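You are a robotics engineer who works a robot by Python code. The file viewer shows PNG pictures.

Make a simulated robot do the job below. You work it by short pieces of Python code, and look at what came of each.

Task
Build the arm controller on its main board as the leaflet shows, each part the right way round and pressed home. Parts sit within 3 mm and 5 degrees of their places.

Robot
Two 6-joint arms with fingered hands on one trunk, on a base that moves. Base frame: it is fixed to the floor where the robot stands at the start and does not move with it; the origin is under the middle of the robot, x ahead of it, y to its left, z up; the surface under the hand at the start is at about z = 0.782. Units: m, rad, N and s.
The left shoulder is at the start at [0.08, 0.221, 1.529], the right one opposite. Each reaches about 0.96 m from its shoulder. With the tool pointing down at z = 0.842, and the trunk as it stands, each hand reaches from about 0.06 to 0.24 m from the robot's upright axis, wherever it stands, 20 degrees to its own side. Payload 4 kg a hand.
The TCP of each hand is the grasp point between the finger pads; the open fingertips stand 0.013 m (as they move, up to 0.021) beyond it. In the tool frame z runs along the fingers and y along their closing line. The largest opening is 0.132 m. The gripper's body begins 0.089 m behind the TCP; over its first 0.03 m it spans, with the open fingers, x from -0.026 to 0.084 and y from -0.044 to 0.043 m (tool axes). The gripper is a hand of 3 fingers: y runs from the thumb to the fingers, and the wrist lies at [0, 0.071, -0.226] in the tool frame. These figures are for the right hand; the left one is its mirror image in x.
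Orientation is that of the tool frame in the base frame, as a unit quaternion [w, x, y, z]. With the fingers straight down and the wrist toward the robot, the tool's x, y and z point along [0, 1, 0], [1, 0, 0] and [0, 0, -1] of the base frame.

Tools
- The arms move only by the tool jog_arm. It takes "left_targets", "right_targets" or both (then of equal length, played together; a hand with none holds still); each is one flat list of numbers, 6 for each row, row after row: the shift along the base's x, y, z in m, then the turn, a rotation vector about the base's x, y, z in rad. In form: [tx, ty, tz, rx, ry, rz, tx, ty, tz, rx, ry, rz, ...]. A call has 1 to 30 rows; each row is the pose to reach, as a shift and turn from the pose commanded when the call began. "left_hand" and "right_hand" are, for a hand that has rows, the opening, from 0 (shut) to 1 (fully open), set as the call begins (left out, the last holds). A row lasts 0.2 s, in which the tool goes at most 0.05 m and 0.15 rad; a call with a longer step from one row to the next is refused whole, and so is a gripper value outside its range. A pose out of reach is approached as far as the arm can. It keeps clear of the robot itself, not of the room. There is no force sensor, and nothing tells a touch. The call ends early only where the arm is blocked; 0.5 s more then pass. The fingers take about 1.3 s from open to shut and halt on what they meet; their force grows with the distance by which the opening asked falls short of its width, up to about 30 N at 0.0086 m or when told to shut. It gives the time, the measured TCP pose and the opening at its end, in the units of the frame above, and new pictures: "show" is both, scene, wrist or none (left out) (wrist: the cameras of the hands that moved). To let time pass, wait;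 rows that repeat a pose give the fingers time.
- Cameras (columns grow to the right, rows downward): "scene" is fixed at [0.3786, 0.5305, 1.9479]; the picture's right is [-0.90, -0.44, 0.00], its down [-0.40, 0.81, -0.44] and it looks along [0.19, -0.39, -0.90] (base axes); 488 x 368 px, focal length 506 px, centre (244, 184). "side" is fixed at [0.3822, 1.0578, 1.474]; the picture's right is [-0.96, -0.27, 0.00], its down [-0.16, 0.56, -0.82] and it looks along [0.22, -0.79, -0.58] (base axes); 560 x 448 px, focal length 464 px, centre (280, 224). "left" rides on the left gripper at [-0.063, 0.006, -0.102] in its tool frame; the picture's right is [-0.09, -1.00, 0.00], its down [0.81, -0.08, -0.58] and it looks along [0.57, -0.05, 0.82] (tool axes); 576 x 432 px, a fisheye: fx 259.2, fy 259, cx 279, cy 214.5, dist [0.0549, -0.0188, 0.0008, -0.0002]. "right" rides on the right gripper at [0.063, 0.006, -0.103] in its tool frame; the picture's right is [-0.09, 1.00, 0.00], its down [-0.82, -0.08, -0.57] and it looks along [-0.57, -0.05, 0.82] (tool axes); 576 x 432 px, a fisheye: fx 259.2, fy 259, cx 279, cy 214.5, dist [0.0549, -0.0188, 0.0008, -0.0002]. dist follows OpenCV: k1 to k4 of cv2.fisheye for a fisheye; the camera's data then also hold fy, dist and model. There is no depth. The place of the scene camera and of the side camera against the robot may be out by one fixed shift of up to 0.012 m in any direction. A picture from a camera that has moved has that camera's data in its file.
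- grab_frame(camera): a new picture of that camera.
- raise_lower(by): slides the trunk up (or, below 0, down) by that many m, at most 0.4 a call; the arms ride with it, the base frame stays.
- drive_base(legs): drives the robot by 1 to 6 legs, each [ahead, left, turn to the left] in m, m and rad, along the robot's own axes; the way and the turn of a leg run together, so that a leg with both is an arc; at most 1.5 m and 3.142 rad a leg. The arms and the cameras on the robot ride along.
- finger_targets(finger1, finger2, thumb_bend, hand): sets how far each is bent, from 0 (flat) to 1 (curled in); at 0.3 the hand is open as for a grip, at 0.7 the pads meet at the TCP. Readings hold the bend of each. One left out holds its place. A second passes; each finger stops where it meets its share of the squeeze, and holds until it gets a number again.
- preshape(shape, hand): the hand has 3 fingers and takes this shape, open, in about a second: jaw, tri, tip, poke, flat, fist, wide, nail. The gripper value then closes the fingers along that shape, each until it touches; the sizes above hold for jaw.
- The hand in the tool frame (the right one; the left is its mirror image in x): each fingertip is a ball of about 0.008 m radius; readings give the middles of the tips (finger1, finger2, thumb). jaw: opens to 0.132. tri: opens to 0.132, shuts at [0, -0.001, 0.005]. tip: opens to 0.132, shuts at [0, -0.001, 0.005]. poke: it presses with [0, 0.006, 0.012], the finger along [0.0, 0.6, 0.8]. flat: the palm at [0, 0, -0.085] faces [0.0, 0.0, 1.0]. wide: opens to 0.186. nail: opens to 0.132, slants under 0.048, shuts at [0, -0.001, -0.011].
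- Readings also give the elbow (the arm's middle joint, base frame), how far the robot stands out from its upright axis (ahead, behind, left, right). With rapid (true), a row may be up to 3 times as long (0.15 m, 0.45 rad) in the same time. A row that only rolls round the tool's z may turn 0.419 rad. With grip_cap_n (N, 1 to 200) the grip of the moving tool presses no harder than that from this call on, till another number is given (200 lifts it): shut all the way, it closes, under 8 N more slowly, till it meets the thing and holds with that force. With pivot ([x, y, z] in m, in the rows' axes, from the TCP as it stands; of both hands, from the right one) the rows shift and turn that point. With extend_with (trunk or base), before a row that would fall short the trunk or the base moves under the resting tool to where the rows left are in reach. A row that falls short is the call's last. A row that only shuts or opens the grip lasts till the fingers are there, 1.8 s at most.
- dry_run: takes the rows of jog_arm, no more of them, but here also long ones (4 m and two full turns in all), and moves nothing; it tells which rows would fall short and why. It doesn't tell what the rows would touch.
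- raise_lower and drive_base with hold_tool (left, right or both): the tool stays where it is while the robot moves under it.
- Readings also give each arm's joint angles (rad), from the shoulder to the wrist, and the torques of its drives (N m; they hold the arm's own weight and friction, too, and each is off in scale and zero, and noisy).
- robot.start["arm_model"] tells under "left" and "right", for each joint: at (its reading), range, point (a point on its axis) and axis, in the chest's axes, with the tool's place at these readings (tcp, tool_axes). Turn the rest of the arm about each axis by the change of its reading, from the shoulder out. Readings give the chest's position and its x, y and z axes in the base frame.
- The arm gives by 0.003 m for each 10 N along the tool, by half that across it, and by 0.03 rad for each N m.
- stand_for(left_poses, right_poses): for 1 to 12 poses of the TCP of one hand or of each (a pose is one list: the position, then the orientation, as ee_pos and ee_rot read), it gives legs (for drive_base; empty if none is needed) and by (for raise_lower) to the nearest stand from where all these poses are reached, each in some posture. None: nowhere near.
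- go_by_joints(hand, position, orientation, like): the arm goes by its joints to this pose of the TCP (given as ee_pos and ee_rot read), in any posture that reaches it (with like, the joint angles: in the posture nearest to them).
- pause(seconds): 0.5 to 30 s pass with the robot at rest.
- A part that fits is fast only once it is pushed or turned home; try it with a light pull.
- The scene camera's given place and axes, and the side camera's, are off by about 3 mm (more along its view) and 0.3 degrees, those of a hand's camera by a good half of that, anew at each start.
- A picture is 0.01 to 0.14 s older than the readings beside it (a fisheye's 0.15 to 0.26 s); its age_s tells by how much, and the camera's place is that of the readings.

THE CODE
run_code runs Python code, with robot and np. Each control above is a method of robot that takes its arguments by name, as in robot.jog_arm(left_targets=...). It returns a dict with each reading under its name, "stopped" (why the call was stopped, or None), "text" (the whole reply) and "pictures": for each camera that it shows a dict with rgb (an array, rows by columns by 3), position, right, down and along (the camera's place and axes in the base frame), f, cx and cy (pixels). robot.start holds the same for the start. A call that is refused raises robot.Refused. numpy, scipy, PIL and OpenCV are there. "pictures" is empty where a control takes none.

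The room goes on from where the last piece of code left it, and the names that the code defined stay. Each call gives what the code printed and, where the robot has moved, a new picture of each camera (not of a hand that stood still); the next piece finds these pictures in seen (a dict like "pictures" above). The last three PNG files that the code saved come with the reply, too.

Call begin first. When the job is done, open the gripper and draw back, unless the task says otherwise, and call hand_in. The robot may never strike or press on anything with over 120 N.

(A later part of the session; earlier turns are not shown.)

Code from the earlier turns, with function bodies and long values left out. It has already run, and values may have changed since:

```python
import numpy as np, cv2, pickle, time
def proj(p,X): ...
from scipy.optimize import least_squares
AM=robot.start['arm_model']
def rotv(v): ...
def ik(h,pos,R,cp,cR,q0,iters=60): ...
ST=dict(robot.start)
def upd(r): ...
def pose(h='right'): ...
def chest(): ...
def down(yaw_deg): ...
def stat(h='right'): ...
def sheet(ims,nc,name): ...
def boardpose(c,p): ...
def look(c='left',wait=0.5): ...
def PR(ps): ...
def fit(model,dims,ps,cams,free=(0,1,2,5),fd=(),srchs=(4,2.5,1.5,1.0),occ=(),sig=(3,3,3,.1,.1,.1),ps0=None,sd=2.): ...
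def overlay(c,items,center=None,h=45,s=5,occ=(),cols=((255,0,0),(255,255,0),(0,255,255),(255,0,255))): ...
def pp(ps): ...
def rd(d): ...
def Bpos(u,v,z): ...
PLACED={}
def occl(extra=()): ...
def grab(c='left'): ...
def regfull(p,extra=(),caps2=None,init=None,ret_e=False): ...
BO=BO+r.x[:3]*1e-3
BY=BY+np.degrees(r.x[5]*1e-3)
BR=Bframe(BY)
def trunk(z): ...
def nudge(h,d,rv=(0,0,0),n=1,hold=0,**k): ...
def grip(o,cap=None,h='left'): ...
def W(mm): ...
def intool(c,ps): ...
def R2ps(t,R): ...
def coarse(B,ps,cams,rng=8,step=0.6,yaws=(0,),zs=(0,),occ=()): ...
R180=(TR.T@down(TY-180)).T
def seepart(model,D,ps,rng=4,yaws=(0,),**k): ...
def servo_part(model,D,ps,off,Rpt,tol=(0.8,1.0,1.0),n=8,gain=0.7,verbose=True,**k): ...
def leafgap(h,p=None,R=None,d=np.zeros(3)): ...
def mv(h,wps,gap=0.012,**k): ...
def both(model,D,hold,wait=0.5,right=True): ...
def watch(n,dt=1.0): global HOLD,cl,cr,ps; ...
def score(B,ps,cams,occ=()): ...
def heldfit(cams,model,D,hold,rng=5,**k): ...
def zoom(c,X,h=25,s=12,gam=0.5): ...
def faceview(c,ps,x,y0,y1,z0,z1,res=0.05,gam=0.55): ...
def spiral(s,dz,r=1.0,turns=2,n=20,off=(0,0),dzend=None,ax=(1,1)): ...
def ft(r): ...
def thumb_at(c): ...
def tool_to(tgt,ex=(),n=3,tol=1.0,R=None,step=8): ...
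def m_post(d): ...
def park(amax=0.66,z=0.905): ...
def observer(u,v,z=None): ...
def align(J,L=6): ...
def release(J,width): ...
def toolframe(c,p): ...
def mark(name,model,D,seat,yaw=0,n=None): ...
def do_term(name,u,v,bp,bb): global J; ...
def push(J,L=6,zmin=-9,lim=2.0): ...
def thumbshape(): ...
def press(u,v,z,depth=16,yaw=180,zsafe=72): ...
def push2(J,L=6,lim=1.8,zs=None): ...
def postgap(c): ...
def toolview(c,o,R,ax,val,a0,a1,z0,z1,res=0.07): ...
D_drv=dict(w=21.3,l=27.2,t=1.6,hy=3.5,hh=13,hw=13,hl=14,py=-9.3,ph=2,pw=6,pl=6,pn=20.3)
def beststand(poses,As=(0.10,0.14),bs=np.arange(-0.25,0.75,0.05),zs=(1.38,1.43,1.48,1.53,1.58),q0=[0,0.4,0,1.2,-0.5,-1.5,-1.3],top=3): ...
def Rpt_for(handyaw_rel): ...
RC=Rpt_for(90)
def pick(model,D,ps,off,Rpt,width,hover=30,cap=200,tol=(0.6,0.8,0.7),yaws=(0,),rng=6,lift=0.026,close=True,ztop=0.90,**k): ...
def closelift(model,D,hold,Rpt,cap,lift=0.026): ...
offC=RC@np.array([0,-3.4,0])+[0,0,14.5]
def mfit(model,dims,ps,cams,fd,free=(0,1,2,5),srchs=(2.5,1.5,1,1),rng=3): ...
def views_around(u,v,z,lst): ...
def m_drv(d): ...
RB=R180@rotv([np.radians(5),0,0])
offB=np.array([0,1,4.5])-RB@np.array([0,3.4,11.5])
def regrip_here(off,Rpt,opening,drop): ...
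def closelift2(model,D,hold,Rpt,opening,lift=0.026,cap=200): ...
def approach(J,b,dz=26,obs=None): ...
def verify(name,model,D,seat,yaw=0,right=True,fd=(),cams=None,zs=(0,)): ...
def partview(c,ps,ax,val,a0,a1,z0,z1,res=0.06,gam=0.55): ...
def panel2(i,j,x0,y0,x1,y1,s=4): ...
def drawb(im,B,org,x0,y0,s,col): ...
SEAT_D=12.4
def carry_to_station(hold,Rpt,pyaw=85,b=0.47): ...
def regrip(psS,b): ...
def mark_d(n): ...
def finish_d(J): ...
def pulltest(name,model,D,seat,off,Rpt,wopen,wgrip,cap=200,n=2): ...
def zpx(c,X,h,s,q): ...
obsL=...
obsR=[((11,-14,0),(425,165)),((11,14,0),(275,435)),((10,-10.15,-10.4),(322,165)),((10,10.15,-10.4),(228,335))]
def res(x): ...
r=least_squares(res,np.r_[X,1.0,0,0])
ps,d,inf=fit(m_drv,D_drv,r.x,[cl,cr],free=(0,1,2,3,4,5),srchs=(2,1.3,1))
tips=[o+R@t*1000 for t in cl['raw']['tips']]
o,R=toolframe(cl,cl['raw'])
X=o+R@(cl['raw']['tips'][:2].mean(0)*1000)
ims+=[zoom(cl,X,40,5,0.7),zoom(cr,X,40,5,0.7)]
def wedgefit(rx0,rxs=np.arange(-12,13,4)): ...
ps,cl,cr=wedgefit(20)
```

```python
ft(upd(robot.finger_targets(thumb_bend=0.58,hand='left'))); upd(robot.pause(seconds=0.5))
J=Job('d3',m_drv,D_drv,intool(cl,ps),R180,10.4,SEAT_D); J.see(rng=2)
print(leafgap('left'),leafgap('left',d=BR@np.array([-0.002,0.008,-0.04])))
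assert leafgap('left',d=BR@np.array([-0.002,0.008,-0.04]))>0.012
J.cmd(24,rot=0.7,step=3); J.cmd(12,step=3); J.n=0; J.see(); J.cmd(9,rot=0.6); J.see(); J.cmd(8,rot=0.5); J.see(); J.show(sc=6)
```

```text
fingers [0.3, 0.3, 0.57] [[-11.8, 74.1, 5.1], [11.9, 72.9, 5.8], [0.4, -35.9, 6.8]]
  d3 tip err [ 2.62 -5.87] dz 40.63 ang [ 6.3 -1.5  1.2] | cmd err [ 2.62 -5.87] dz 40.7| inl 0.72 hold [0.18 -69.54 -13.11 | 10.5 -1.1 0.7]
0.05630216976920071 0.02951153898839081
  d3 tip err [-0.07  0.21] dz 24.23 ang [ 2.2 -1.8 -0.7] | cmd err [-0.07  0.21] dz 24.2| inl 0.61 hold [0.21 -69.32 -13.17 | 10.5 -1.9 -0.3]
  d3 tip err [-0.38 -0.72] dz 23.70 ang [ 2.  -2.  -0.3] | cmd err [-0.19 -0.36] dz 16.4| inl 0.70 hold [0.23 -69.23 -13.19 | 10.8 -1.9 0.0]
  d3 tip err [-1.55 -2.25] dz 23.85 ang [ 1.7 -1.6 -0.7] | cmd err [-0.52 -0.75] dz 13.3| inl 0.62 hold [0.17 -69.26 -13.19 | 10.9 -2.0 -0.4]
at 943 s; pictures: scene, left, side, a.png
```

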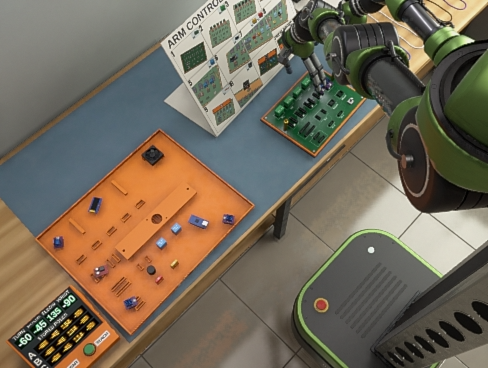

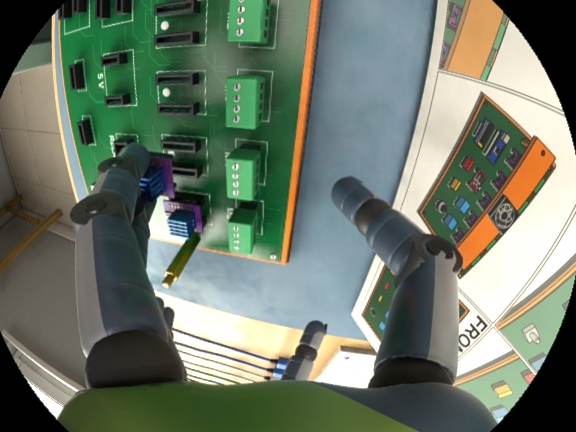

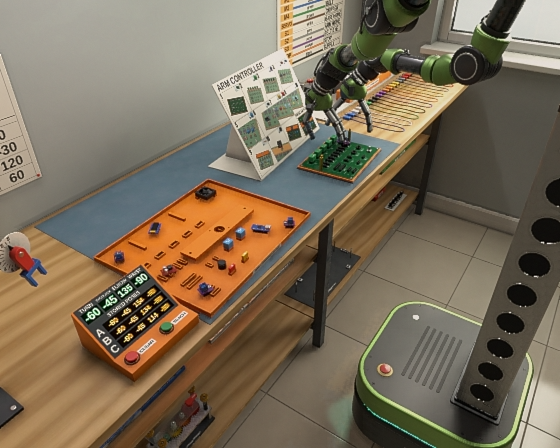

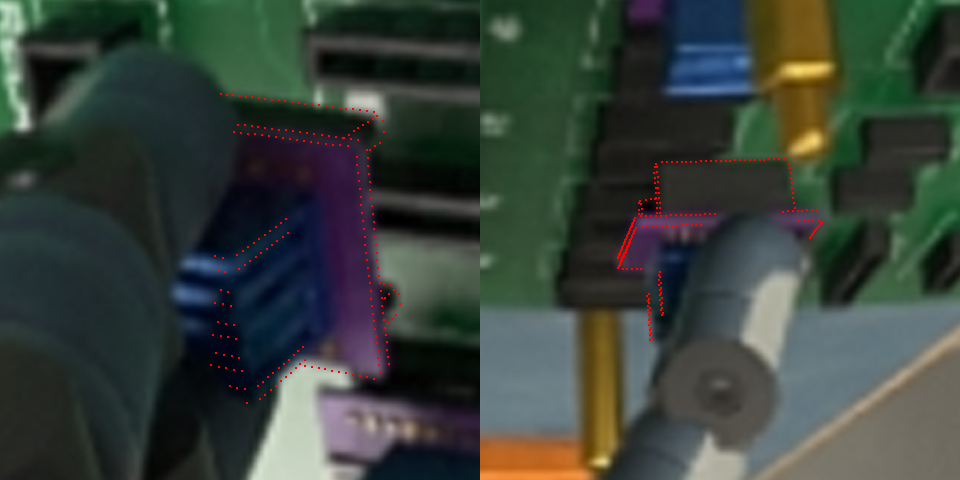

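```python
import glob,os,inspect
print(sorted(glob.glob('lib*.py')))
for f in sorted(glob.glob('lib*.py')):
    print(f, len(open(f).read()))
r=robot.pause(seconds=0.5)
print(r['text'])
```

```text
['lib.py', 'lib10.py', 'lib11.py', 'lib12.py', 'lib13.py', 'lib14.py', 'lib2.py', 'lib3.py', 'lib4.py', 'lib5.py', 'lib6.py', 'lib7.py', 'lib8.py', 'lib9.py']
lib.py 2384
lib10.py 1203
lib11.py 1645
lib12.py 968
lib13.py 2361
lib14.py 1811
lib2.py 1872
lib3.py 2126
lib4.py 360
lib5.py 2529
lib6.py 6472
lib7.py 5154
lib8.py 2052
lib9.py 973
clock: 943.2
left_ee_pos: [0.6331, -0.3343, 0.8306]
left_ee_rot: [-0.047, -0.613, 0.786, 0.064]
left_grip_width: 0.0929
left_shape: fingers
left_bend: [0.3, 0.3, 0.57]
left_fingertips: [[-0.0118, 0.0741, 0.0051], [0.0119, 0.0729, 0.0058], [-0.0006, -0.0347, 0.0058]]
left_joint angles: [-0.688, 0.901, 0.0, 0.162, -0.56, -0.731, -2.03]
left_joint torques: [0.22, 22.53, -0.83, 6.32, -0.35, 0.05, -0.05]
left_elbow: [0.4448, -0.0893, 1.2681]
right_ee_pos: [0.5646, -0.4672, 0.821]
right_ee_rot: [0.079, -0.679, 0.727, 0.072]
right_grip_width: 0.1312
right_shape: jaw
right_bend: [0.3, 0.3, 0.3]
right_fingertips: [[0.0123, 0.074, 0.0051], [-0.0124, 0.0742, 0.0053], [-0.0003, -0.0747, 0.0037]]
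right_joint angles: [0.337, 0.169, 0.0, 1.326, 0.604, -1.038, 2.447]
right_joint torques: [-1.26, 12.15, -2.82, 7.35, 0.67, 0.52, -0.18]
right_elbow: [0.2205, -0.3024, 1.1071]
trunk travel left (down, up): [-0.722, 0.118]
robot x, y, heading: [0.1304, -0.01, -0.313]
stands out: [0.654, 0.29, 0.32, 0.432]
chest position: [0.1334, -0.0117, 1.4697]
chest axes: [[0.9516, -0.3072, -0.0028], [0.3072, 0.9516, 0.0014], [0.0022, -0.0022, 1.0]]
at 943 s; pictures: scene, side
```

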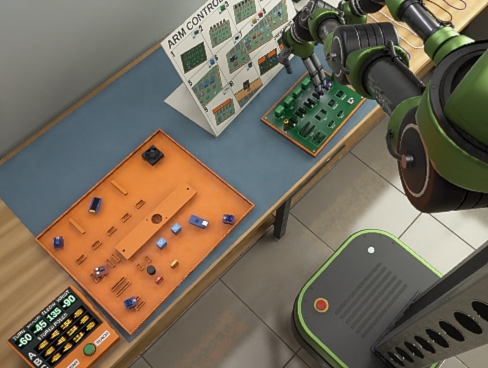

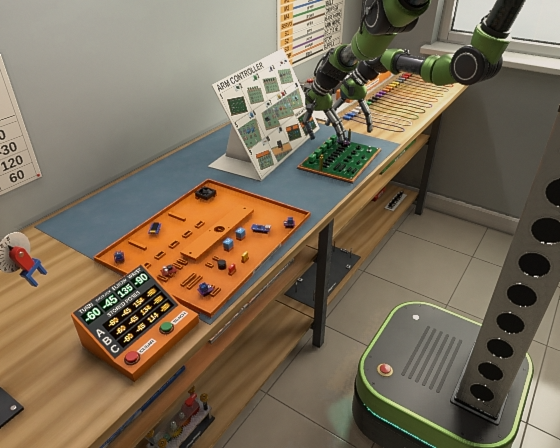

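```python
upd(r)
print(np.array(AM['left']['range']).T)
print(robot.dry_run(left_targets=[0,0,-0.003,0,0,0, 0,0,-0.03,0,0,0])['text'])
p0,R0=pose('left')
r=nudge('left',[0,0,0.004]); print(r['text'][-300:])
print((pose('left')[0]-p0)*1000, ST['left_joint angles'])
```

```text
[[-1.8675 -1.1519  0.      0.0349 -2.8623 -2.0071 -3.002 ]
 [ 1.8675  2.1642  0.      2.5656  2.8623  2.0071  3.002 ]]
left hand would fall short: row 2 (row 2: the arm is stretched; short by 0.028 m and 0.0 rad; the last pose is in reach with the trunk moved by -0.15 m; with extend_with the robot looks for a place from which the rows are in reach)
left fingertips at the last pose, as now bent (base frame): [[0.564, -0.304, 0.807], [0.559, -0.327, 0.806], [0.664, -0.342, 0.79]]
n about the tool's z of: [0.524, 0.0]
trunk travel left (down, up): [-0.722, 0.118]
robot x, y, heading: [0.1303, -0.01, -0.313]
stands out: [0.653, 0.29, 0.32, 0.431]
chest position: [0.1333, -0.0115, 1.4696]
chest axes: [[0.9516, -0.3072, -0.0026], [0.3072, 0.9516, 0.0013], [0.0021, -0.0021, 1.0]]
[-0.4  0.5  4.1] [-0.686, 0.787, 0.0, 0.408, -0.494, -0.846, -2.124]
at 945 s; pictures: scene, left, side
```

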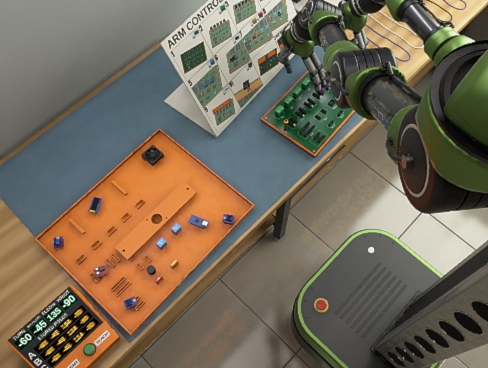

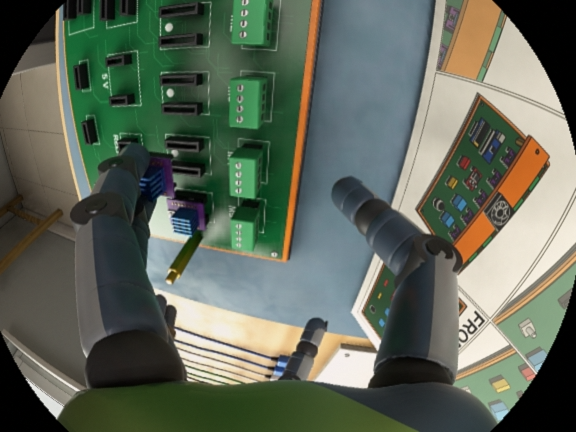

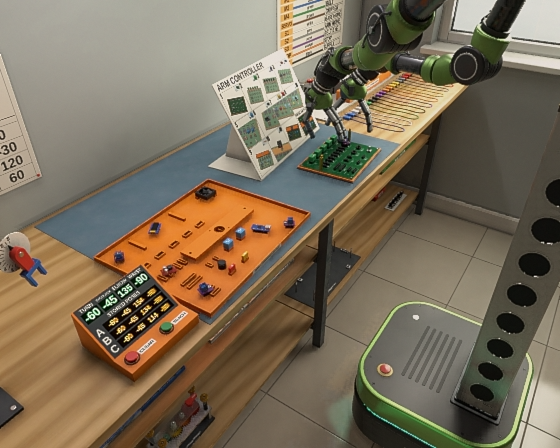

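```python
print('PCB top z',Bpos(0,0,0))
cp,cR=chest()
for h in('left','right'):
    p,R=pose(h); print(h,ik(h,p,R,cp-[0,0,0.06],cR,np.array(ST[h+'_joint angles'])))
trunk(1.41); stat('left'); stat('right')
J.est=None; J.n=0; J.see(rng=4); J.show()
```

```text
PCB top z [ 0.5591 -0.2772  0.7924]
left (array([-0.6803,  0.6623,  0.    ,  0.8188, -0.4022, -1.1027, -2.2818]), 8.072520479856573e-06, 0.7201544484186946)
right (array([ 0.3294,  0.1585,  0.    ,  1.5138,  0.5497, -1.1854,  2.5634]), 7.72227544410893e-05, 0.4385853657465115)
left [ 0.6327 -0.334   0.8365] yaw 165.9 z [-0.1496  0.0427 -0.9878] w 0.0929 q [-0.686  0.653  0.     0.841 -0.407 -1.114 -2.279] chest [0.1349, -0.0109, 1.4113] t 946.2
right [ 0.5645 -0.4668  0.8214] yaw 176.0 z [ 0.0186  0.2105 -0.9774] w 0.1312 q [ 0.337  0.154  0.     1.517  0.557 -1.183  2.553] chest [0.1349, -0.0109, 1.4113] t 946.2
  d3 tip err [-3.61 -3.38] dz 29.29 ang [ 1.2 -1.3 -0.5] | cmd err [-3.61 -3.38] dz 29.3| inl 0.64 hold [0.18 -69.36 -13.13 | 10.3 -1.7 -0.1]
at 947 s; pictures: scene, side, a.png
```

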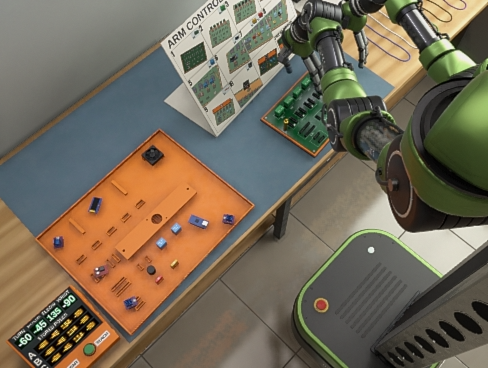

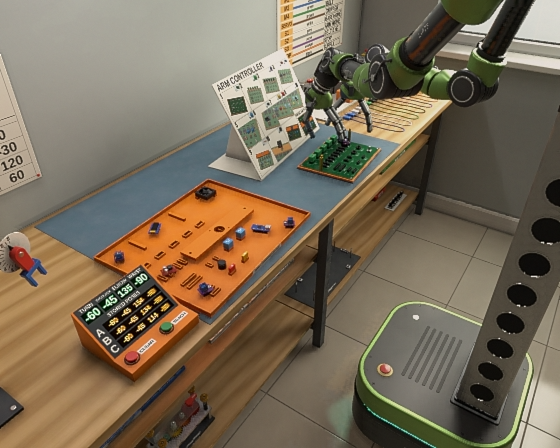

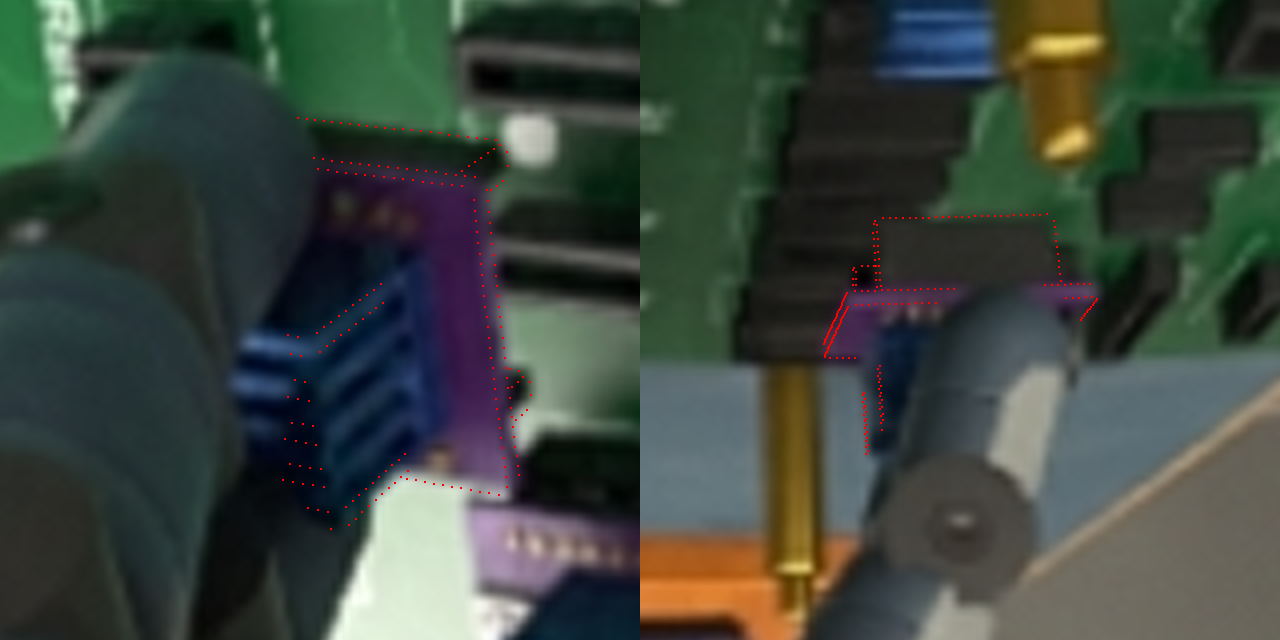

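```python
J.cmd(20,rot=0.5); J.n=0; J.see()
align(J)
print('leaf',leafgap('left')); p,R=pose('left'); print('thumb',p+R@np.array(ST['left_fingertips'][2]))
J.show()
```

```text
d3 tip err [0.82 0.6 ] dz 18.29 ang [ 0.4 -0.8 -0.6] | cmd err [0.82 0.6 ] dz 18.3| inl 0.69 hold [0.16 -69.33 -13.10 | 10.0 -1.7 -0.2]
  d3 tip err [-0.54  0.2 ] dz 13.59 ang [ 0.3  1.2 -1.8] | cmd err [-0.54  0.2 ] dz 13.6| inl 0.67 hold [-0.66 -69.09 -12.69 | 10.3 -0.3 -2.2]
  d3 tip err [ 0.05 -0.09] dz 9.64 ang [-0.9  0.5  0.2] | cmd err [ 0.02 -0.04] dz 9.6| inl 0.68 hold [-0.31 -69.05 -12.54 | 9.2 -0.6 -0.7]
  d3 tip err [-0.14 -0.12] dz 10.53 ang [ 0.5 -0.1  0.1] | cmd err [-0.05 -0.04] dz 10.7| inl 0.62 hold [-0.20 -69.02 -12.88 | 10.3 -0.8 -0.9]
leaf 0.03013443970404019
thumb [ 0.6684 -0.3418  0.8041]
at 953 s; pictures: scene, left, side, a.png
```

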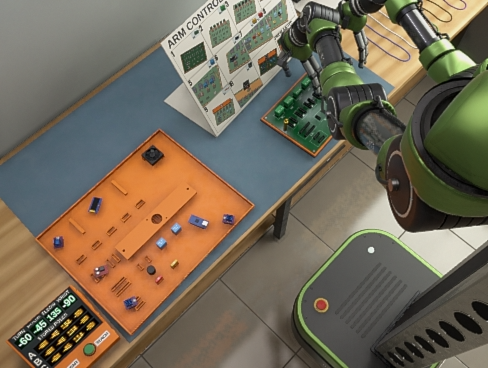

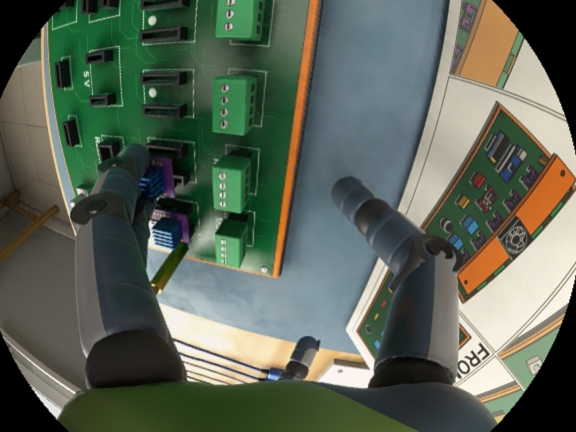

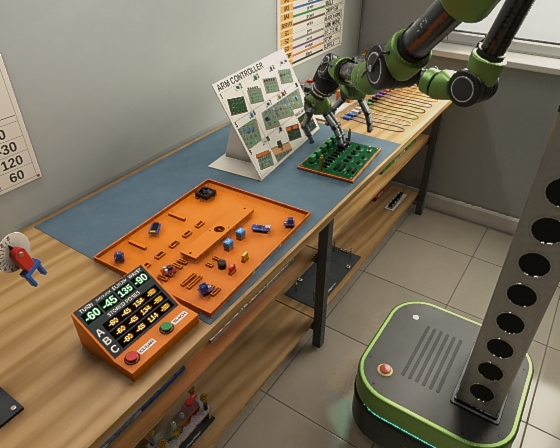

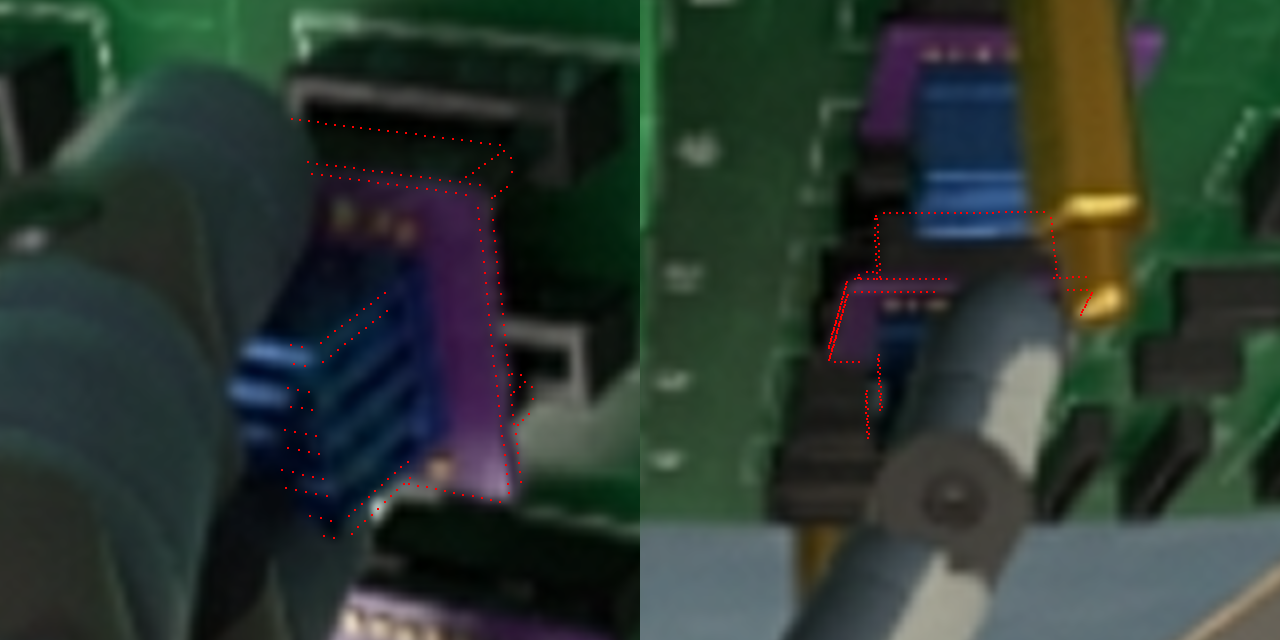

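```python
J.cmd(4.0,step=1.0); J.see(free=False)
if np.abs(J.err).max()<1.2 and J.dz<5.5:
    J.cmd(0,step=1.0); J.see(free=False)
J.show(); print(ST['left_fingertips'])
```

```text
d3 tip err [-0.54  0.56] dz 4.16 ang [1.9 0.8 0.1] | cmd err [0. 0.] dz 4.0| inl 0.65 hold [-0.43 -68.98 -13.05 | 11.8 -0.0 -0.8]
  d3 tip err [0.22 0.1 ] dz 0.15 ang [1.5 0.1 0.7] | cmd err [0. 0.] dz 0.0| inl 0.63 hold [0.02 -69.16 -13.15 | 11.5 -0.8 -0.1]
[[-0.0112, 0.0754, 0.0055], [0.0119, 0.0729, 0.0058], [-0.0006, -0.0347, 0.0058]]
at 957 s; pictures: scene, left, side, a.png
```

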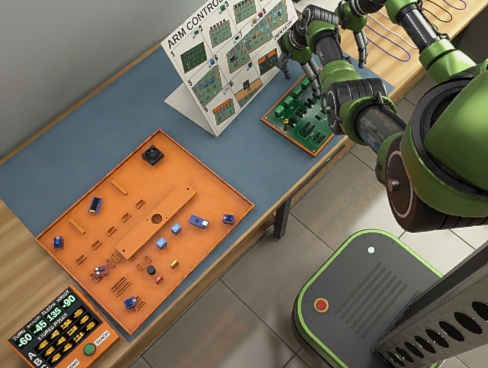

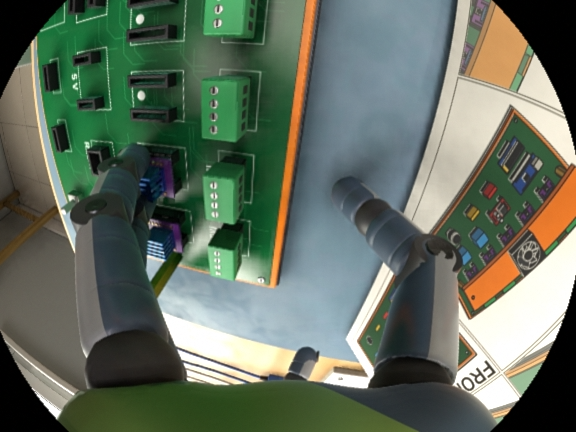

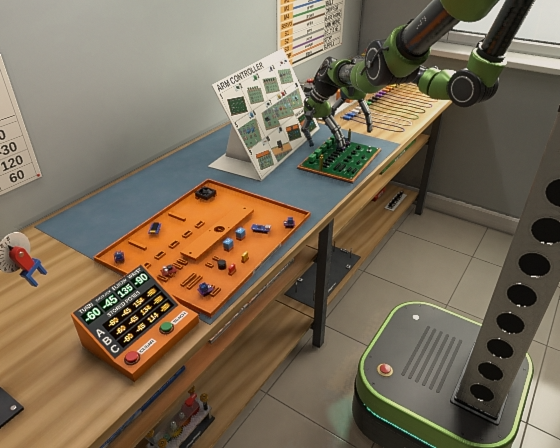

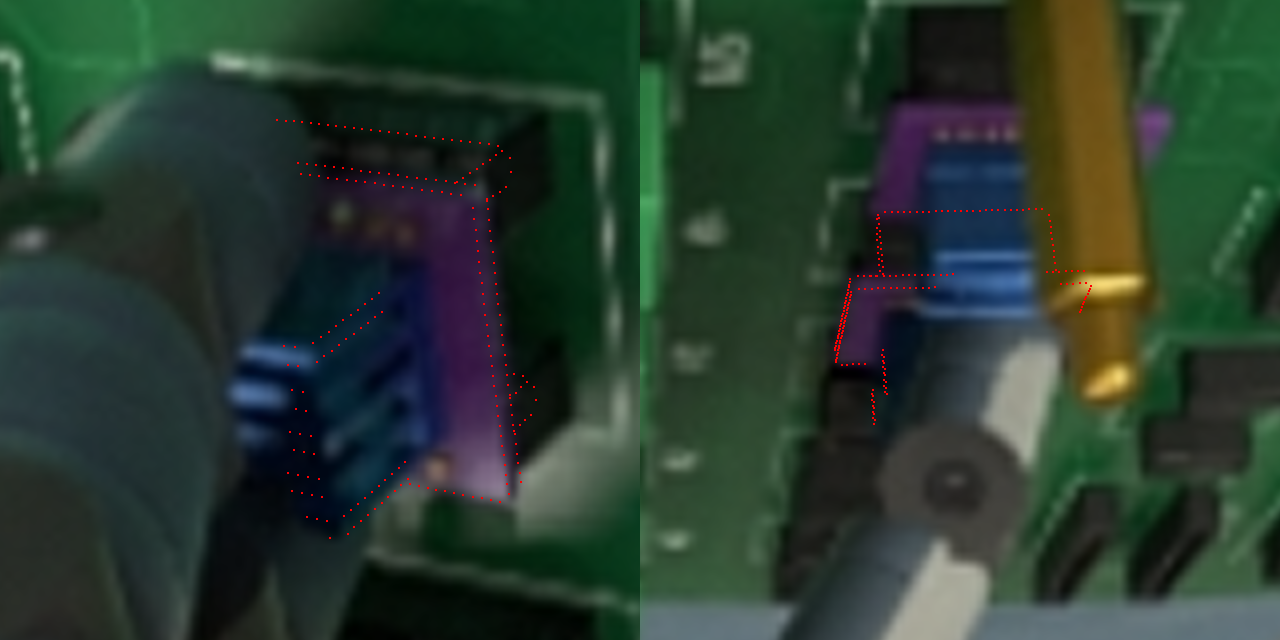

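```python
J.cmd(-2.0,step=1.0)
upd(robot.finger_targets(finger1=0.2,hand='left')); upd(robot.pause(seconds=0.5)); print(ST['left_fingertips'])
J.see(free=False)
upd(robot.finger_targets(finger2=0.2,hand='left')); upd(robot.pause(seconds=0.5)); print(ST['left_fingertips'])
J.see(free=False); J.show()
```

```text
[[-0.0117, 0.0854, 0.001], [0.0115, 0.0745, 0.0051], [0.0001, -0.031, 0.0031]]
  d3 tip err [ 0.14 -0.04] dz 0.46 ang [-0.1 -0.4  0.5] | cmd err [0. 0.] dz -2.0| inl 0.62 hold [-1.06 -69.92 -11.62 | 10.0 -1.2 -0.5]
[[-0.0117, 0.0854, 0.001], [0.0126, 0.085, -0.0004], [0.0001, -0.031, 0.0031]]
  d3 tip err [ 0.12 -0.1 ] dz 0.17 ang [0.4 0.1 0.9] | cmd err [0. 0.] dz -2.0| inl 0.57 hold [-0.80 -70.23 -10.59 | 10.2 -0.8 -0.0]
at 962 s; pictures: scene, left, side, a.png
```

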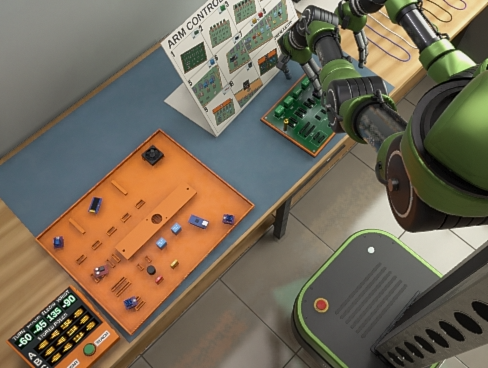

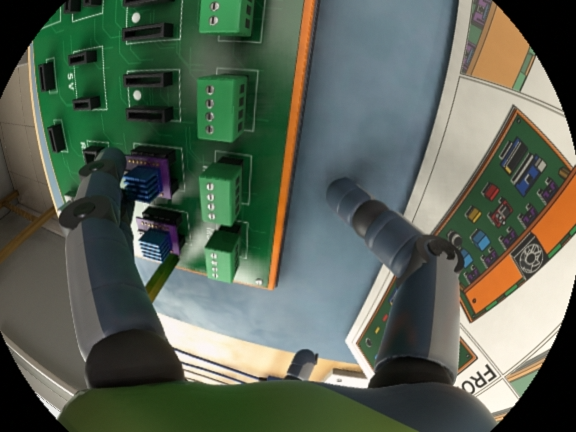

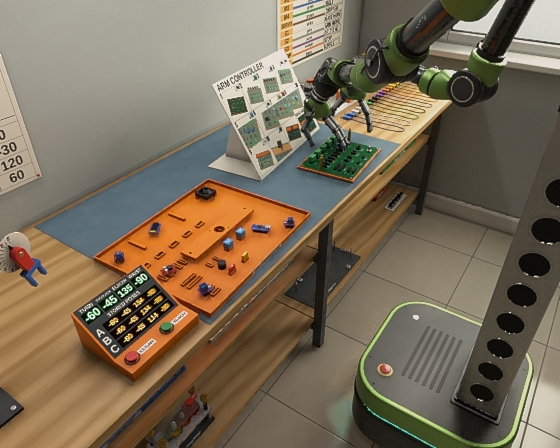

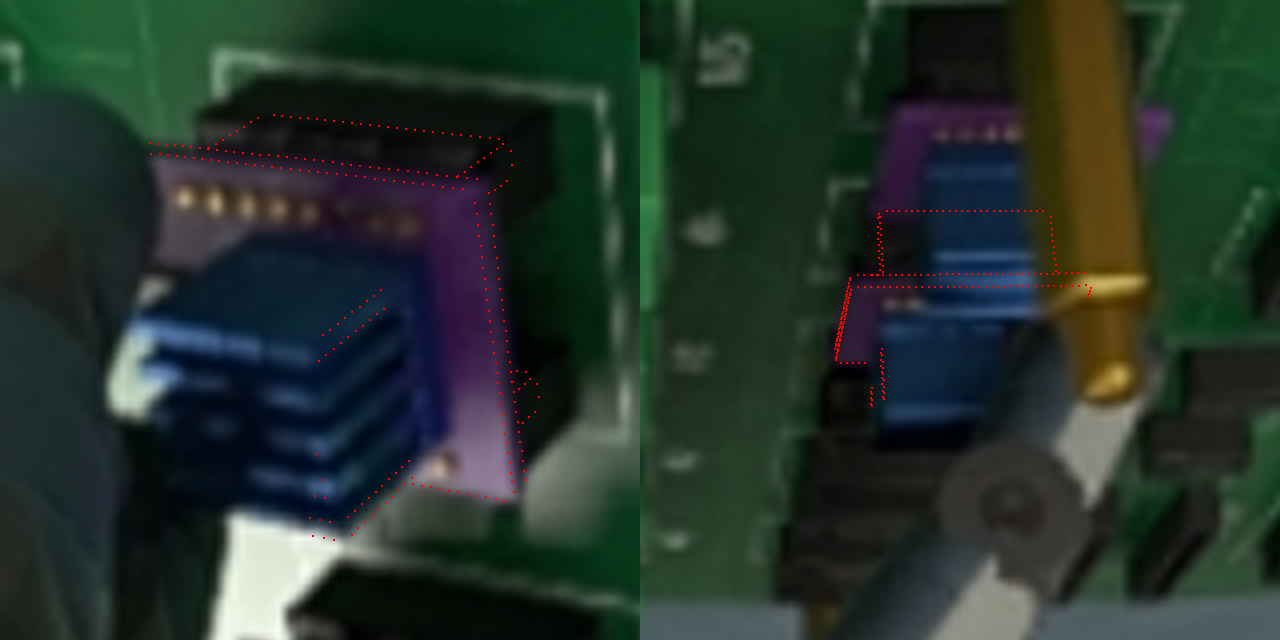

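```python
nudge('left',BR@np.array([0,-2,10])/1000,n=3)
ps,cams=verify('d3',m_drv,D_drv,SEAT_D)
assert abs(ps[2]-SEAT_D)<1.2
nudge('left',[0,0,0.04],n=3)
p,R=pose('left')
mv('left',[(Bpos(40,30,100),down(BY-180))])
thumbshape()
press(40,21,26,15)
ps,cams=verify('d3',m_drv,D_drv,SEAT_D)
sheet([overlay(c,[(m_drv(D_drv),ps)],h=50,s=6) for c in cams],2,'a.png')
```

```text
VERIFY d3 off [0.20 -0.25 -0.18 | 1.2 0.6 1.3] {'n': 530, 'inl': 0.63, 'med': 0.24} sc 0.53 
press 40 21 dtorque [-10.5  -9.9] thumb [  0.4 -30.9   3.9]
VERIFY d3 off [-0.08 -0.14 0.69 | 0.1 -0.7 -0.0] {'n': 617, 'inl': 0.7, 'med': 0.22} sc 0.62
at 983 s; pictures: scene, left, side, a.png
```

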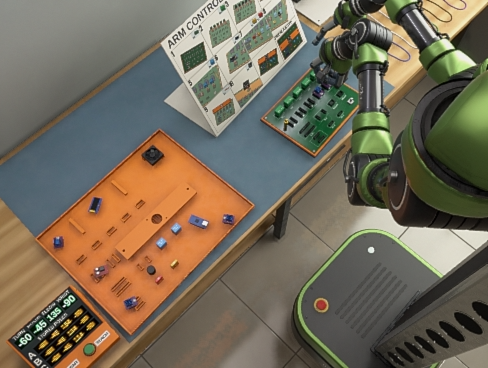

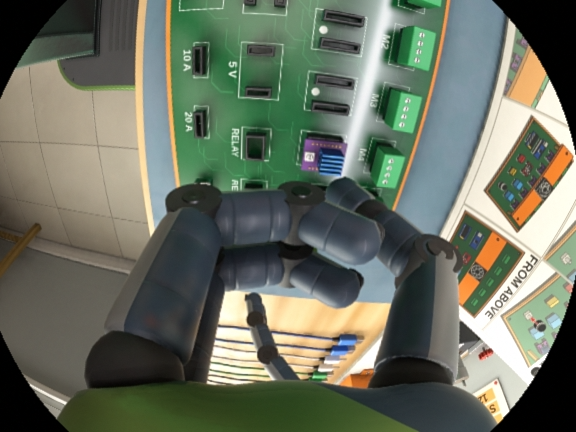

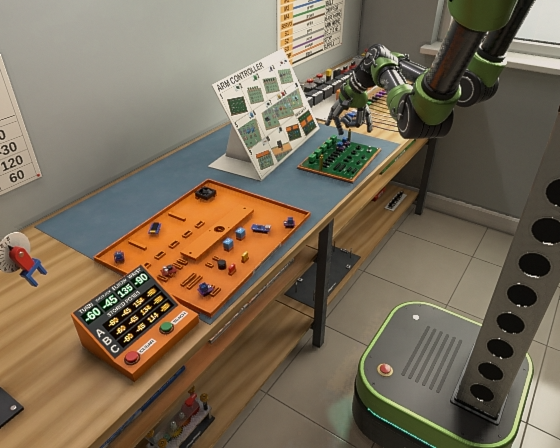

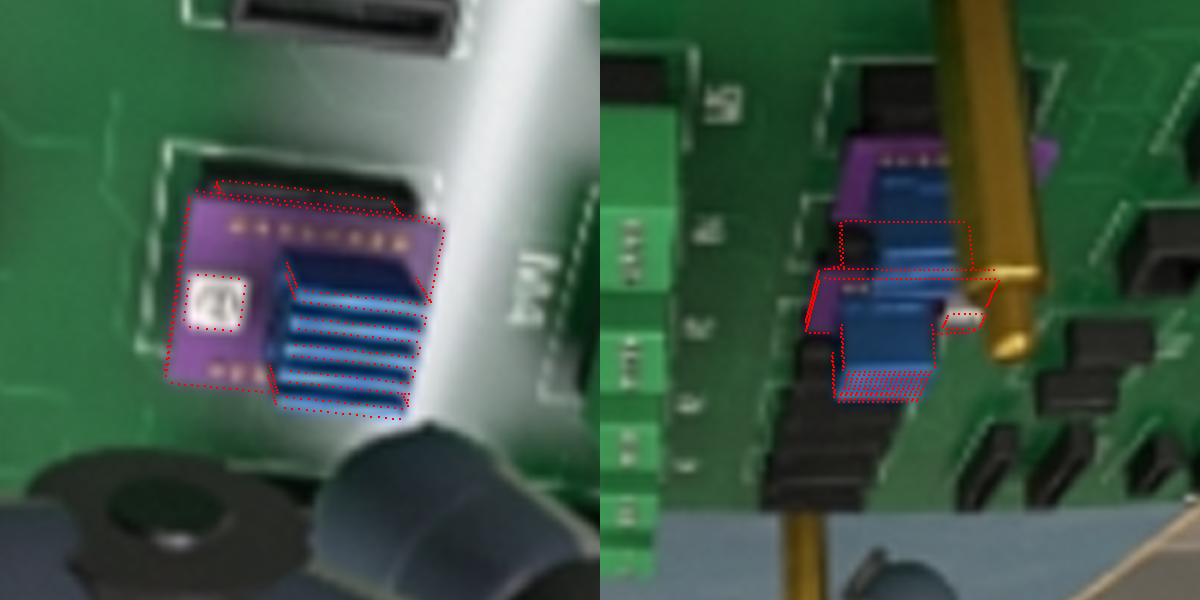

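```python
print('offB',offB,'offC',offC); print(RB); print(RC); print(R180); print(rd(D_drv))
for b in m_drv(D_drv): print(b['c'],b['h']*2,b['use'])
import dis,io
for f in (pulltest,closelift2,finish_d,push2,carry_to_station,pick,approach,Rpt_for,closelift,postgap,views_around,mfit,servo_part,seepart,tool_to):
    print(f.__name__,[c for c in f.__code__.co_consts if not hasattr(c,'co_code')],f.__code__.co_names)
```

```text
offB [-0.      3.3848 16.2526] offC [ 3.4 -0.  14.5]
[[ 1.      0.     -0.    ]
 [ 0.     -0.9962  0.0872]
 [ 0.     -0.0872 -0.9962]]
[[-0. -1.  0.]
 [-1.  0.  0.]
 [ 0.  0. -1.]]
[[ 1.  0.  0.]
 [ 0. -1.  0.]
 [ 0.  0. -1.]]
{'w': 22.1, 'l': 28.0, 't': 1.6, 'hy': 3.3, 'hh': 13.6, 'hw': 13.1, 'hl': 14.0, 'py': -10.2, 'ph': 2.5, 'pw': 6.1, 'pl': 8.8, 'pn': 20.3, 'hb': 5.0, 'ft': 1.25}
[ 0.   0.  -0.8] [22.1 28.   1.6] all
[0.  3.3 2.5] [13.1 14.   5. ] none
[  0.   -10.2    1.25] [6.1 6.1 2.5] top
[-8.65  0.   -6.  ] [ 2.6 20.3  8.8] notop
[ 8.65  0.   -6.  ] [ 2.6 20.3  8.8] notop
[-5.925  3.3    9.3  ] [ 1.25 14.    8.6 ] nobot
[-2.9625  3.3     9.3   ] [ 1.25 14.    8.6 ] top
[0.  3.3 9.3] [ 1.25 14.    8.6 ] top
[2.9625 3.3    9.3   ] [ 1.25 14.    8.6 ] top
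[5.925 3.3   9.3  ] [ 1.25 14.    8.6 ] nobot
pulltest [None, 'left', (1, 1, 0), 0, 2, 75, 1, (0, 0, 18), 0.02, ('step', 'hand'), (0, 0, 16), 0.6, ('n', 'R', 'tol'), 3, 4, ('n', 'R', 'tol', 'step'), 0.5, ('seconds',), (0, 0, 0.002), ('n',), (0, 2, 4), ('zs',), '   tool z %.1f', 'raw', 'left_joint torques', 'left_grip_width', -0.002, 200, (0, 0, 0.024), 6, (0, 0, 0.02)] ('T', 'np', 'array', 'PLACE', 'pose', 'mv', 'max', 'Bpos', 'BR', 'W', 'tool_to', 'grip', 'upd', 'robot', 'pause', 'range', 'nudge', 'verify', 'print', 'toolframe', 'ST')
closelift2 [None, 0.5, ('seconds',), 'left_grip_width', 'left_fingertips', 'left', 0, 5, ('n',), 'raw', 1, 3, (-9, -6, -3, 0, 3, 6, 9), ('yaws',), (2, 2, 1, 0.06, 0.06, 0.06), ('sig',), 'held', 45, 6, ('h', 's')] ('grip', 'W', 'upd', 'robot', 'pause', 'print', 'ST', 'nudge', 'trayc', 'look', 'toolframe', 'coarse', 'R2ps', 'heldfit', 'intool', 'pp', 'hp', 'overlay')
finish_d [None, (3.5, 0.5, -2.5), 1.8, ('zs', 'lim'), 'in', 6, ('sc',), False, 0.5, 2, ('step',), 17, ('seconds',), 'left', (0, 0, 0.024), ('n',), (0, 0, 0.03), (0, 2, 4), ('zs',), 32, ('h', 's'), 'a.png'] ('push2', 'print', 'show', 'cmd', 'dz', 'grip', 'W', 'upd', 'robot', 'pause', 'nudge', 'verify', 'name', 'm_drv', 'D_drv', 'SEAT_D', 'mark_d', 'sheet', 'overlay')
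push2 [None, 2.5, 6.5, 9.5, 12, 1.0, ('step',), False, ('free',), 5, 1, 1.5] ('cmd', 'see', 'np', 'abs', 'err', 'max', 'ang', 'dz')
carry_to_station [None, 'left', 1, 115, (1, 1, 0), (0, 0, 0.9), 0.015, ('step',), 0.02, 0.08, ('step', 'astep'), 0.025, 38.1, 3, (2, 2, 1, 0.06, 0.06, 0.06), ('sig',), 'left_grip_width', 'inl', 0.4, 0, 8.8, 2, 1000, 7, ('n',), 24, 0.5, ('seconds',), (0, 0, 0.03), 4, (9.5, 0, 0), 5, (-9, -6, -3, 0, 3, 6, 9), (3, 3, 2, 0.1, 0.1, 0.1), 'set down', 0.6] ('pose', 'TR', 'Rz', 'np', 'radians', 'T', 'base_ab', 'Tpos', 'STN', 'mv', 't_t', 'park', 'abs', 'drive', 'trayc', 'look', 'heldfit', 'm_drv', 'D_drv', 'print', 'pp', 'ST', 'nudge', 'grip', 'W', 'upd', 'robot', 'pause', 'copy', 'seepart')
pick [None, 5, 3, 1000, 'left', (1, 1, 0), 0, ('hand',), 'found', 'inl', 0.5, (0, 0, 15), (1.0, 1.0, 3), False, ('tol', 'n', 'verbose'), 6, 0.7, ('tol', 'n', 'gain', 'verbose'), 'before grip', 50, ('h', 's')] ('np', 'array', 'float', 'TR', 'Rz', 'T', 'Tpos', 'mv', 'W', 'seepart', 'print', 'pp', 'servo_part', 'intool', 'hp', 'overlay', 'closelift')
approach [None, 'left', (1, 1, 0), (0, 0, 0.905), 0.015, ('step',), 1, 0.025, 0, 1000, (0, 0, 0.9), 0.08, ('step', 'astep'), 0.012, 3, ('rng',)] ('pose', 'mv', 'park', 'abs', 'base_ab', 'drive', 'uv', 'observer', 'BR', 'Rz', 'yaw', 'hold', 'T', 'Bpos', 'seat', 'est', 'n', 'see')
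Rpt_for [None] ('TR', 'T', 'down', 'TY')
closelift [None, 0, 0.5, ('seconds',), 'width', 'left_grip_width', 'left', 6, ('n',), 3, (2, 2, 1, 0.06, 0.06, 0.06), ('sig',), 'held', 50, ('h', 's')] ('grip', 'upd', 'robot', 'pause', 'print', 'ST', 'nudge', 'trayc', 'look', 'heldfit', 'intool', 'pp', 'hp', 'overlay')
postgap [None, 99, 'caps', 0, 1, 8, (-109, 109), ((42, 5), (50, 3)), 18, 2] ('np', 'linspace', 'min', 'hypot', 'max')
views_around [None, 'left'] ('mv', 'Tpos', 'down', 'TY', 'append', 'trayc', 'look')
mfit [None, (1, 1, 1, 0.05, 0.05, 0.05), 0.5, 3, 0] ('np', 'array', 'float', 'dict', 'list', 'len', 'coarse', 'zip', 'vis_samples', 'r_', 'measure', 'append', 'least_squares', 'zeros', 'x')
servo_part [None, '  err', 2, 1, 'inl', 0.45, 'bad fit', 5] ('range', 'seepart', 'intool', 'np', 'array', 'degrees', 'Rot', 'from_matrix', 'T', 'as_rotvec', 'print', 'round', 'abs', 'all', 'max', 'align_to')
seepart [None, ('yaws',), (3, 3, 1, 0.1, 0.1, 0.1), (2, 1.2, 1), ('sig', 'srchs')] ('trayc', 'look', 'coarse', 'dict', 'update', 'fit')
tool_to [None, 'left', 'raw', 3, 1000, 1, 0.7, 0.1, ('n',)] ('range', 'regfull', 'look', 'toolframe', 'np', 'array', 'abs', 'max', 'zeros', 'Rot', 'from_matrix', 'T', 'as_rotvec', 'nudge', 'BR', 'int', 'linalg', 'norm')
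at 983 s; pictures: none, as the robot has not moved
```

```python
mark_d('d3')
nudge('left',[0,0,0.02],n=2)
upd(robot.preshape(shape='jaw',hand='left')); upd(robot.pause(seconds=0.5))
R=RB.T; o=np.array([40,18,SEAT_D])-R@(offB+[-0.8,0,0])
mv('left',[(Bpos(o[0],o[1],75),BR@R)],hand=W(25)); 
mv('left',[(Bpos(*(o+[0,0,18])),BR@R)],step=0.02)
tool_to(o+[0,0,16],n=3,R=R,tol=0.6)
tool_to(o,n=3,R=R,tol=0.6,step=4)
ps,cams=verify('d3',m_drv,D_drv,SEAT_D,zs=(0,2))
grip(W(9),6); upd(robot.pause(seconds=1.5)); print(ST['left_grip_width'],ST['left_fingertips'])
ps,cams=verify('d3',m_drv,D_drv,SEAT_D,zs=(0,2)); print('tool',toolframe(cams[0],cams[0]['raw'])[0],ST['left_joint torques'])
for i in range(2):
    nudge('left',[0,0,0.002],n=2)
    ps,cams=verify('d3',m_drv,D_drv,SEAT_D,zs=(0,2,4)); print('tool',toolframe(cams[0],cams[0]['raw'])[0],ST['left_joint torques'],ST['left_grip_width'])
sheet([overlay(c,[(m_drv(D_drv),ps)],h=40,s=7) for c in cams],2,'a.png')
```

```text
VERIFY d3 off [-0.27 -0.15 0.64 | 0.8 0.1 0.8] {'n': 553, 'inl': 0.72, 'med': 0.26} sc 0.57 
0.0103 [[-0.0118, 0.013, 0.0054], [0.0119, 0.0137, 0.0051], [0.0003, -0.012, 0.0039]]
VERIFY d3 off [0.27 -0.06 0.63 | 0.4 -2.1 0.6] {'n': 330, 'inl': 0.63, 'med': 0.24} sc 0.53 
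tool [40.5657 23.078  27.1286] [1.03, 16.49, -0.74, 6.5, -0.59, -0.02, -0.14]
VERIFY d3 off [0.23 -0.20 0.76 | 0.3 -2.2 0.4] {'n': 355, 'inl': 0.67, 'med': 0.25} sc 0.52 
tool [40.7082 23.0905 27.4533] [0.32, 17.88, -0.81, 7.71, -0.55, 0.24, -0.01] 0.0109
VERIFY d3 off [-1.41 0.57 2.36 | -0.2 0.8 -0.2] {'n': 326, 'inl': 0.73, 'med': 0.22} sc 0.54 
tool [40.8209 23.0349 28.7615] [0.18, 19.87, -0.85, 8.95, -0.55, 0.31, 0.0] 0.0098
at 1002 s; pictures: scene, left, side, a.png
```

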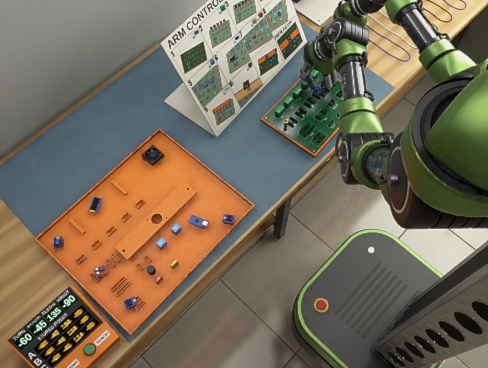

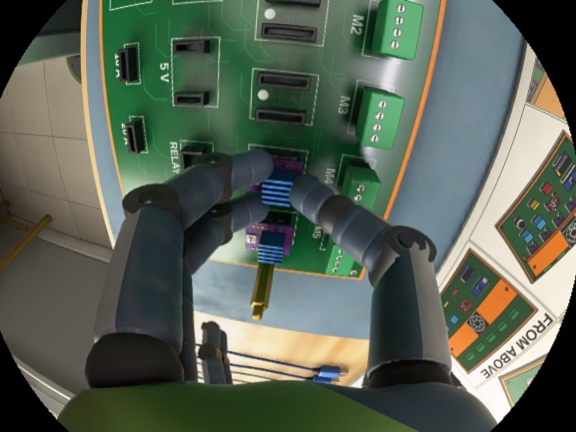

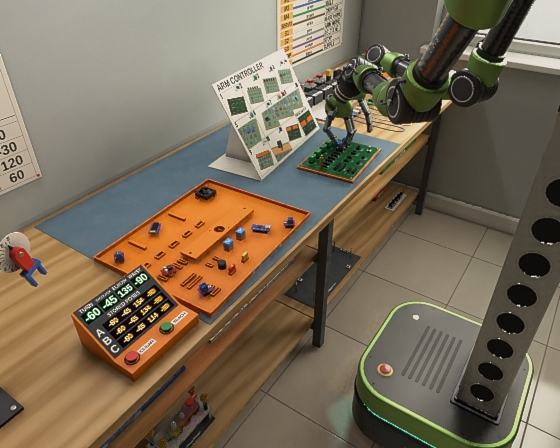

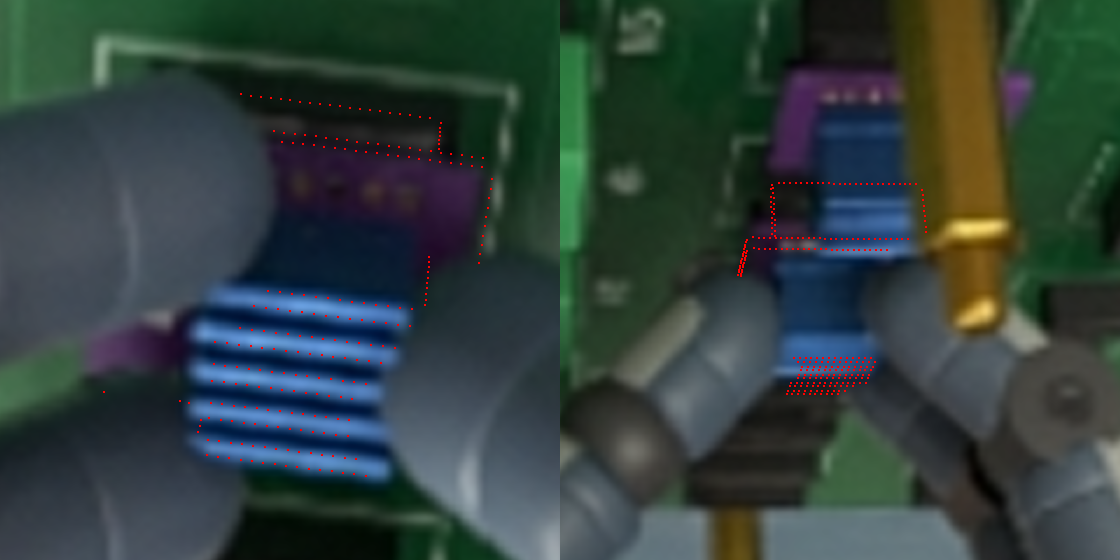

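```python
cR0=cams[1]; ims=[]
def rz(X=(40,18,18),h=30,s=10,c0=None):
    c0=c0 or cR0; upd(robot.pause(seconds=0.5)); p=grab('right'); c=dict(c0,rgb=p['rgb']); return zoom(c,np.array(X,float),h,s,0.7)
ims.append(rz())
nudge('left',[0,0,0.002],n=2); ims.append(rz()); print(ST['left_joint torques'],ST['left_grip_width'],pose('left')[0])
nudge('left',[0,0,-0.006],n=3); ims.append(rz()); print(ST['left_joint torques'],ST['left_grip_width'],pose('left')[0])
grip(W(20),200); ims.append(rz())
sheet(ims,2,'a.png')
```

```text
[1.17, 20.11, -0.67, 9.1, -0.83, 0.2, -0.12] 0.0108 [ 0.5722 -0.3217  0.8223]
[0.48, 16.02, -0.88, 5.89, -0.35, 0.41, 0.08] 0.0114 [ 0.5731 -0.3218  0.8202]
at 1007 s; pictures: scene, left, side, a.png
```

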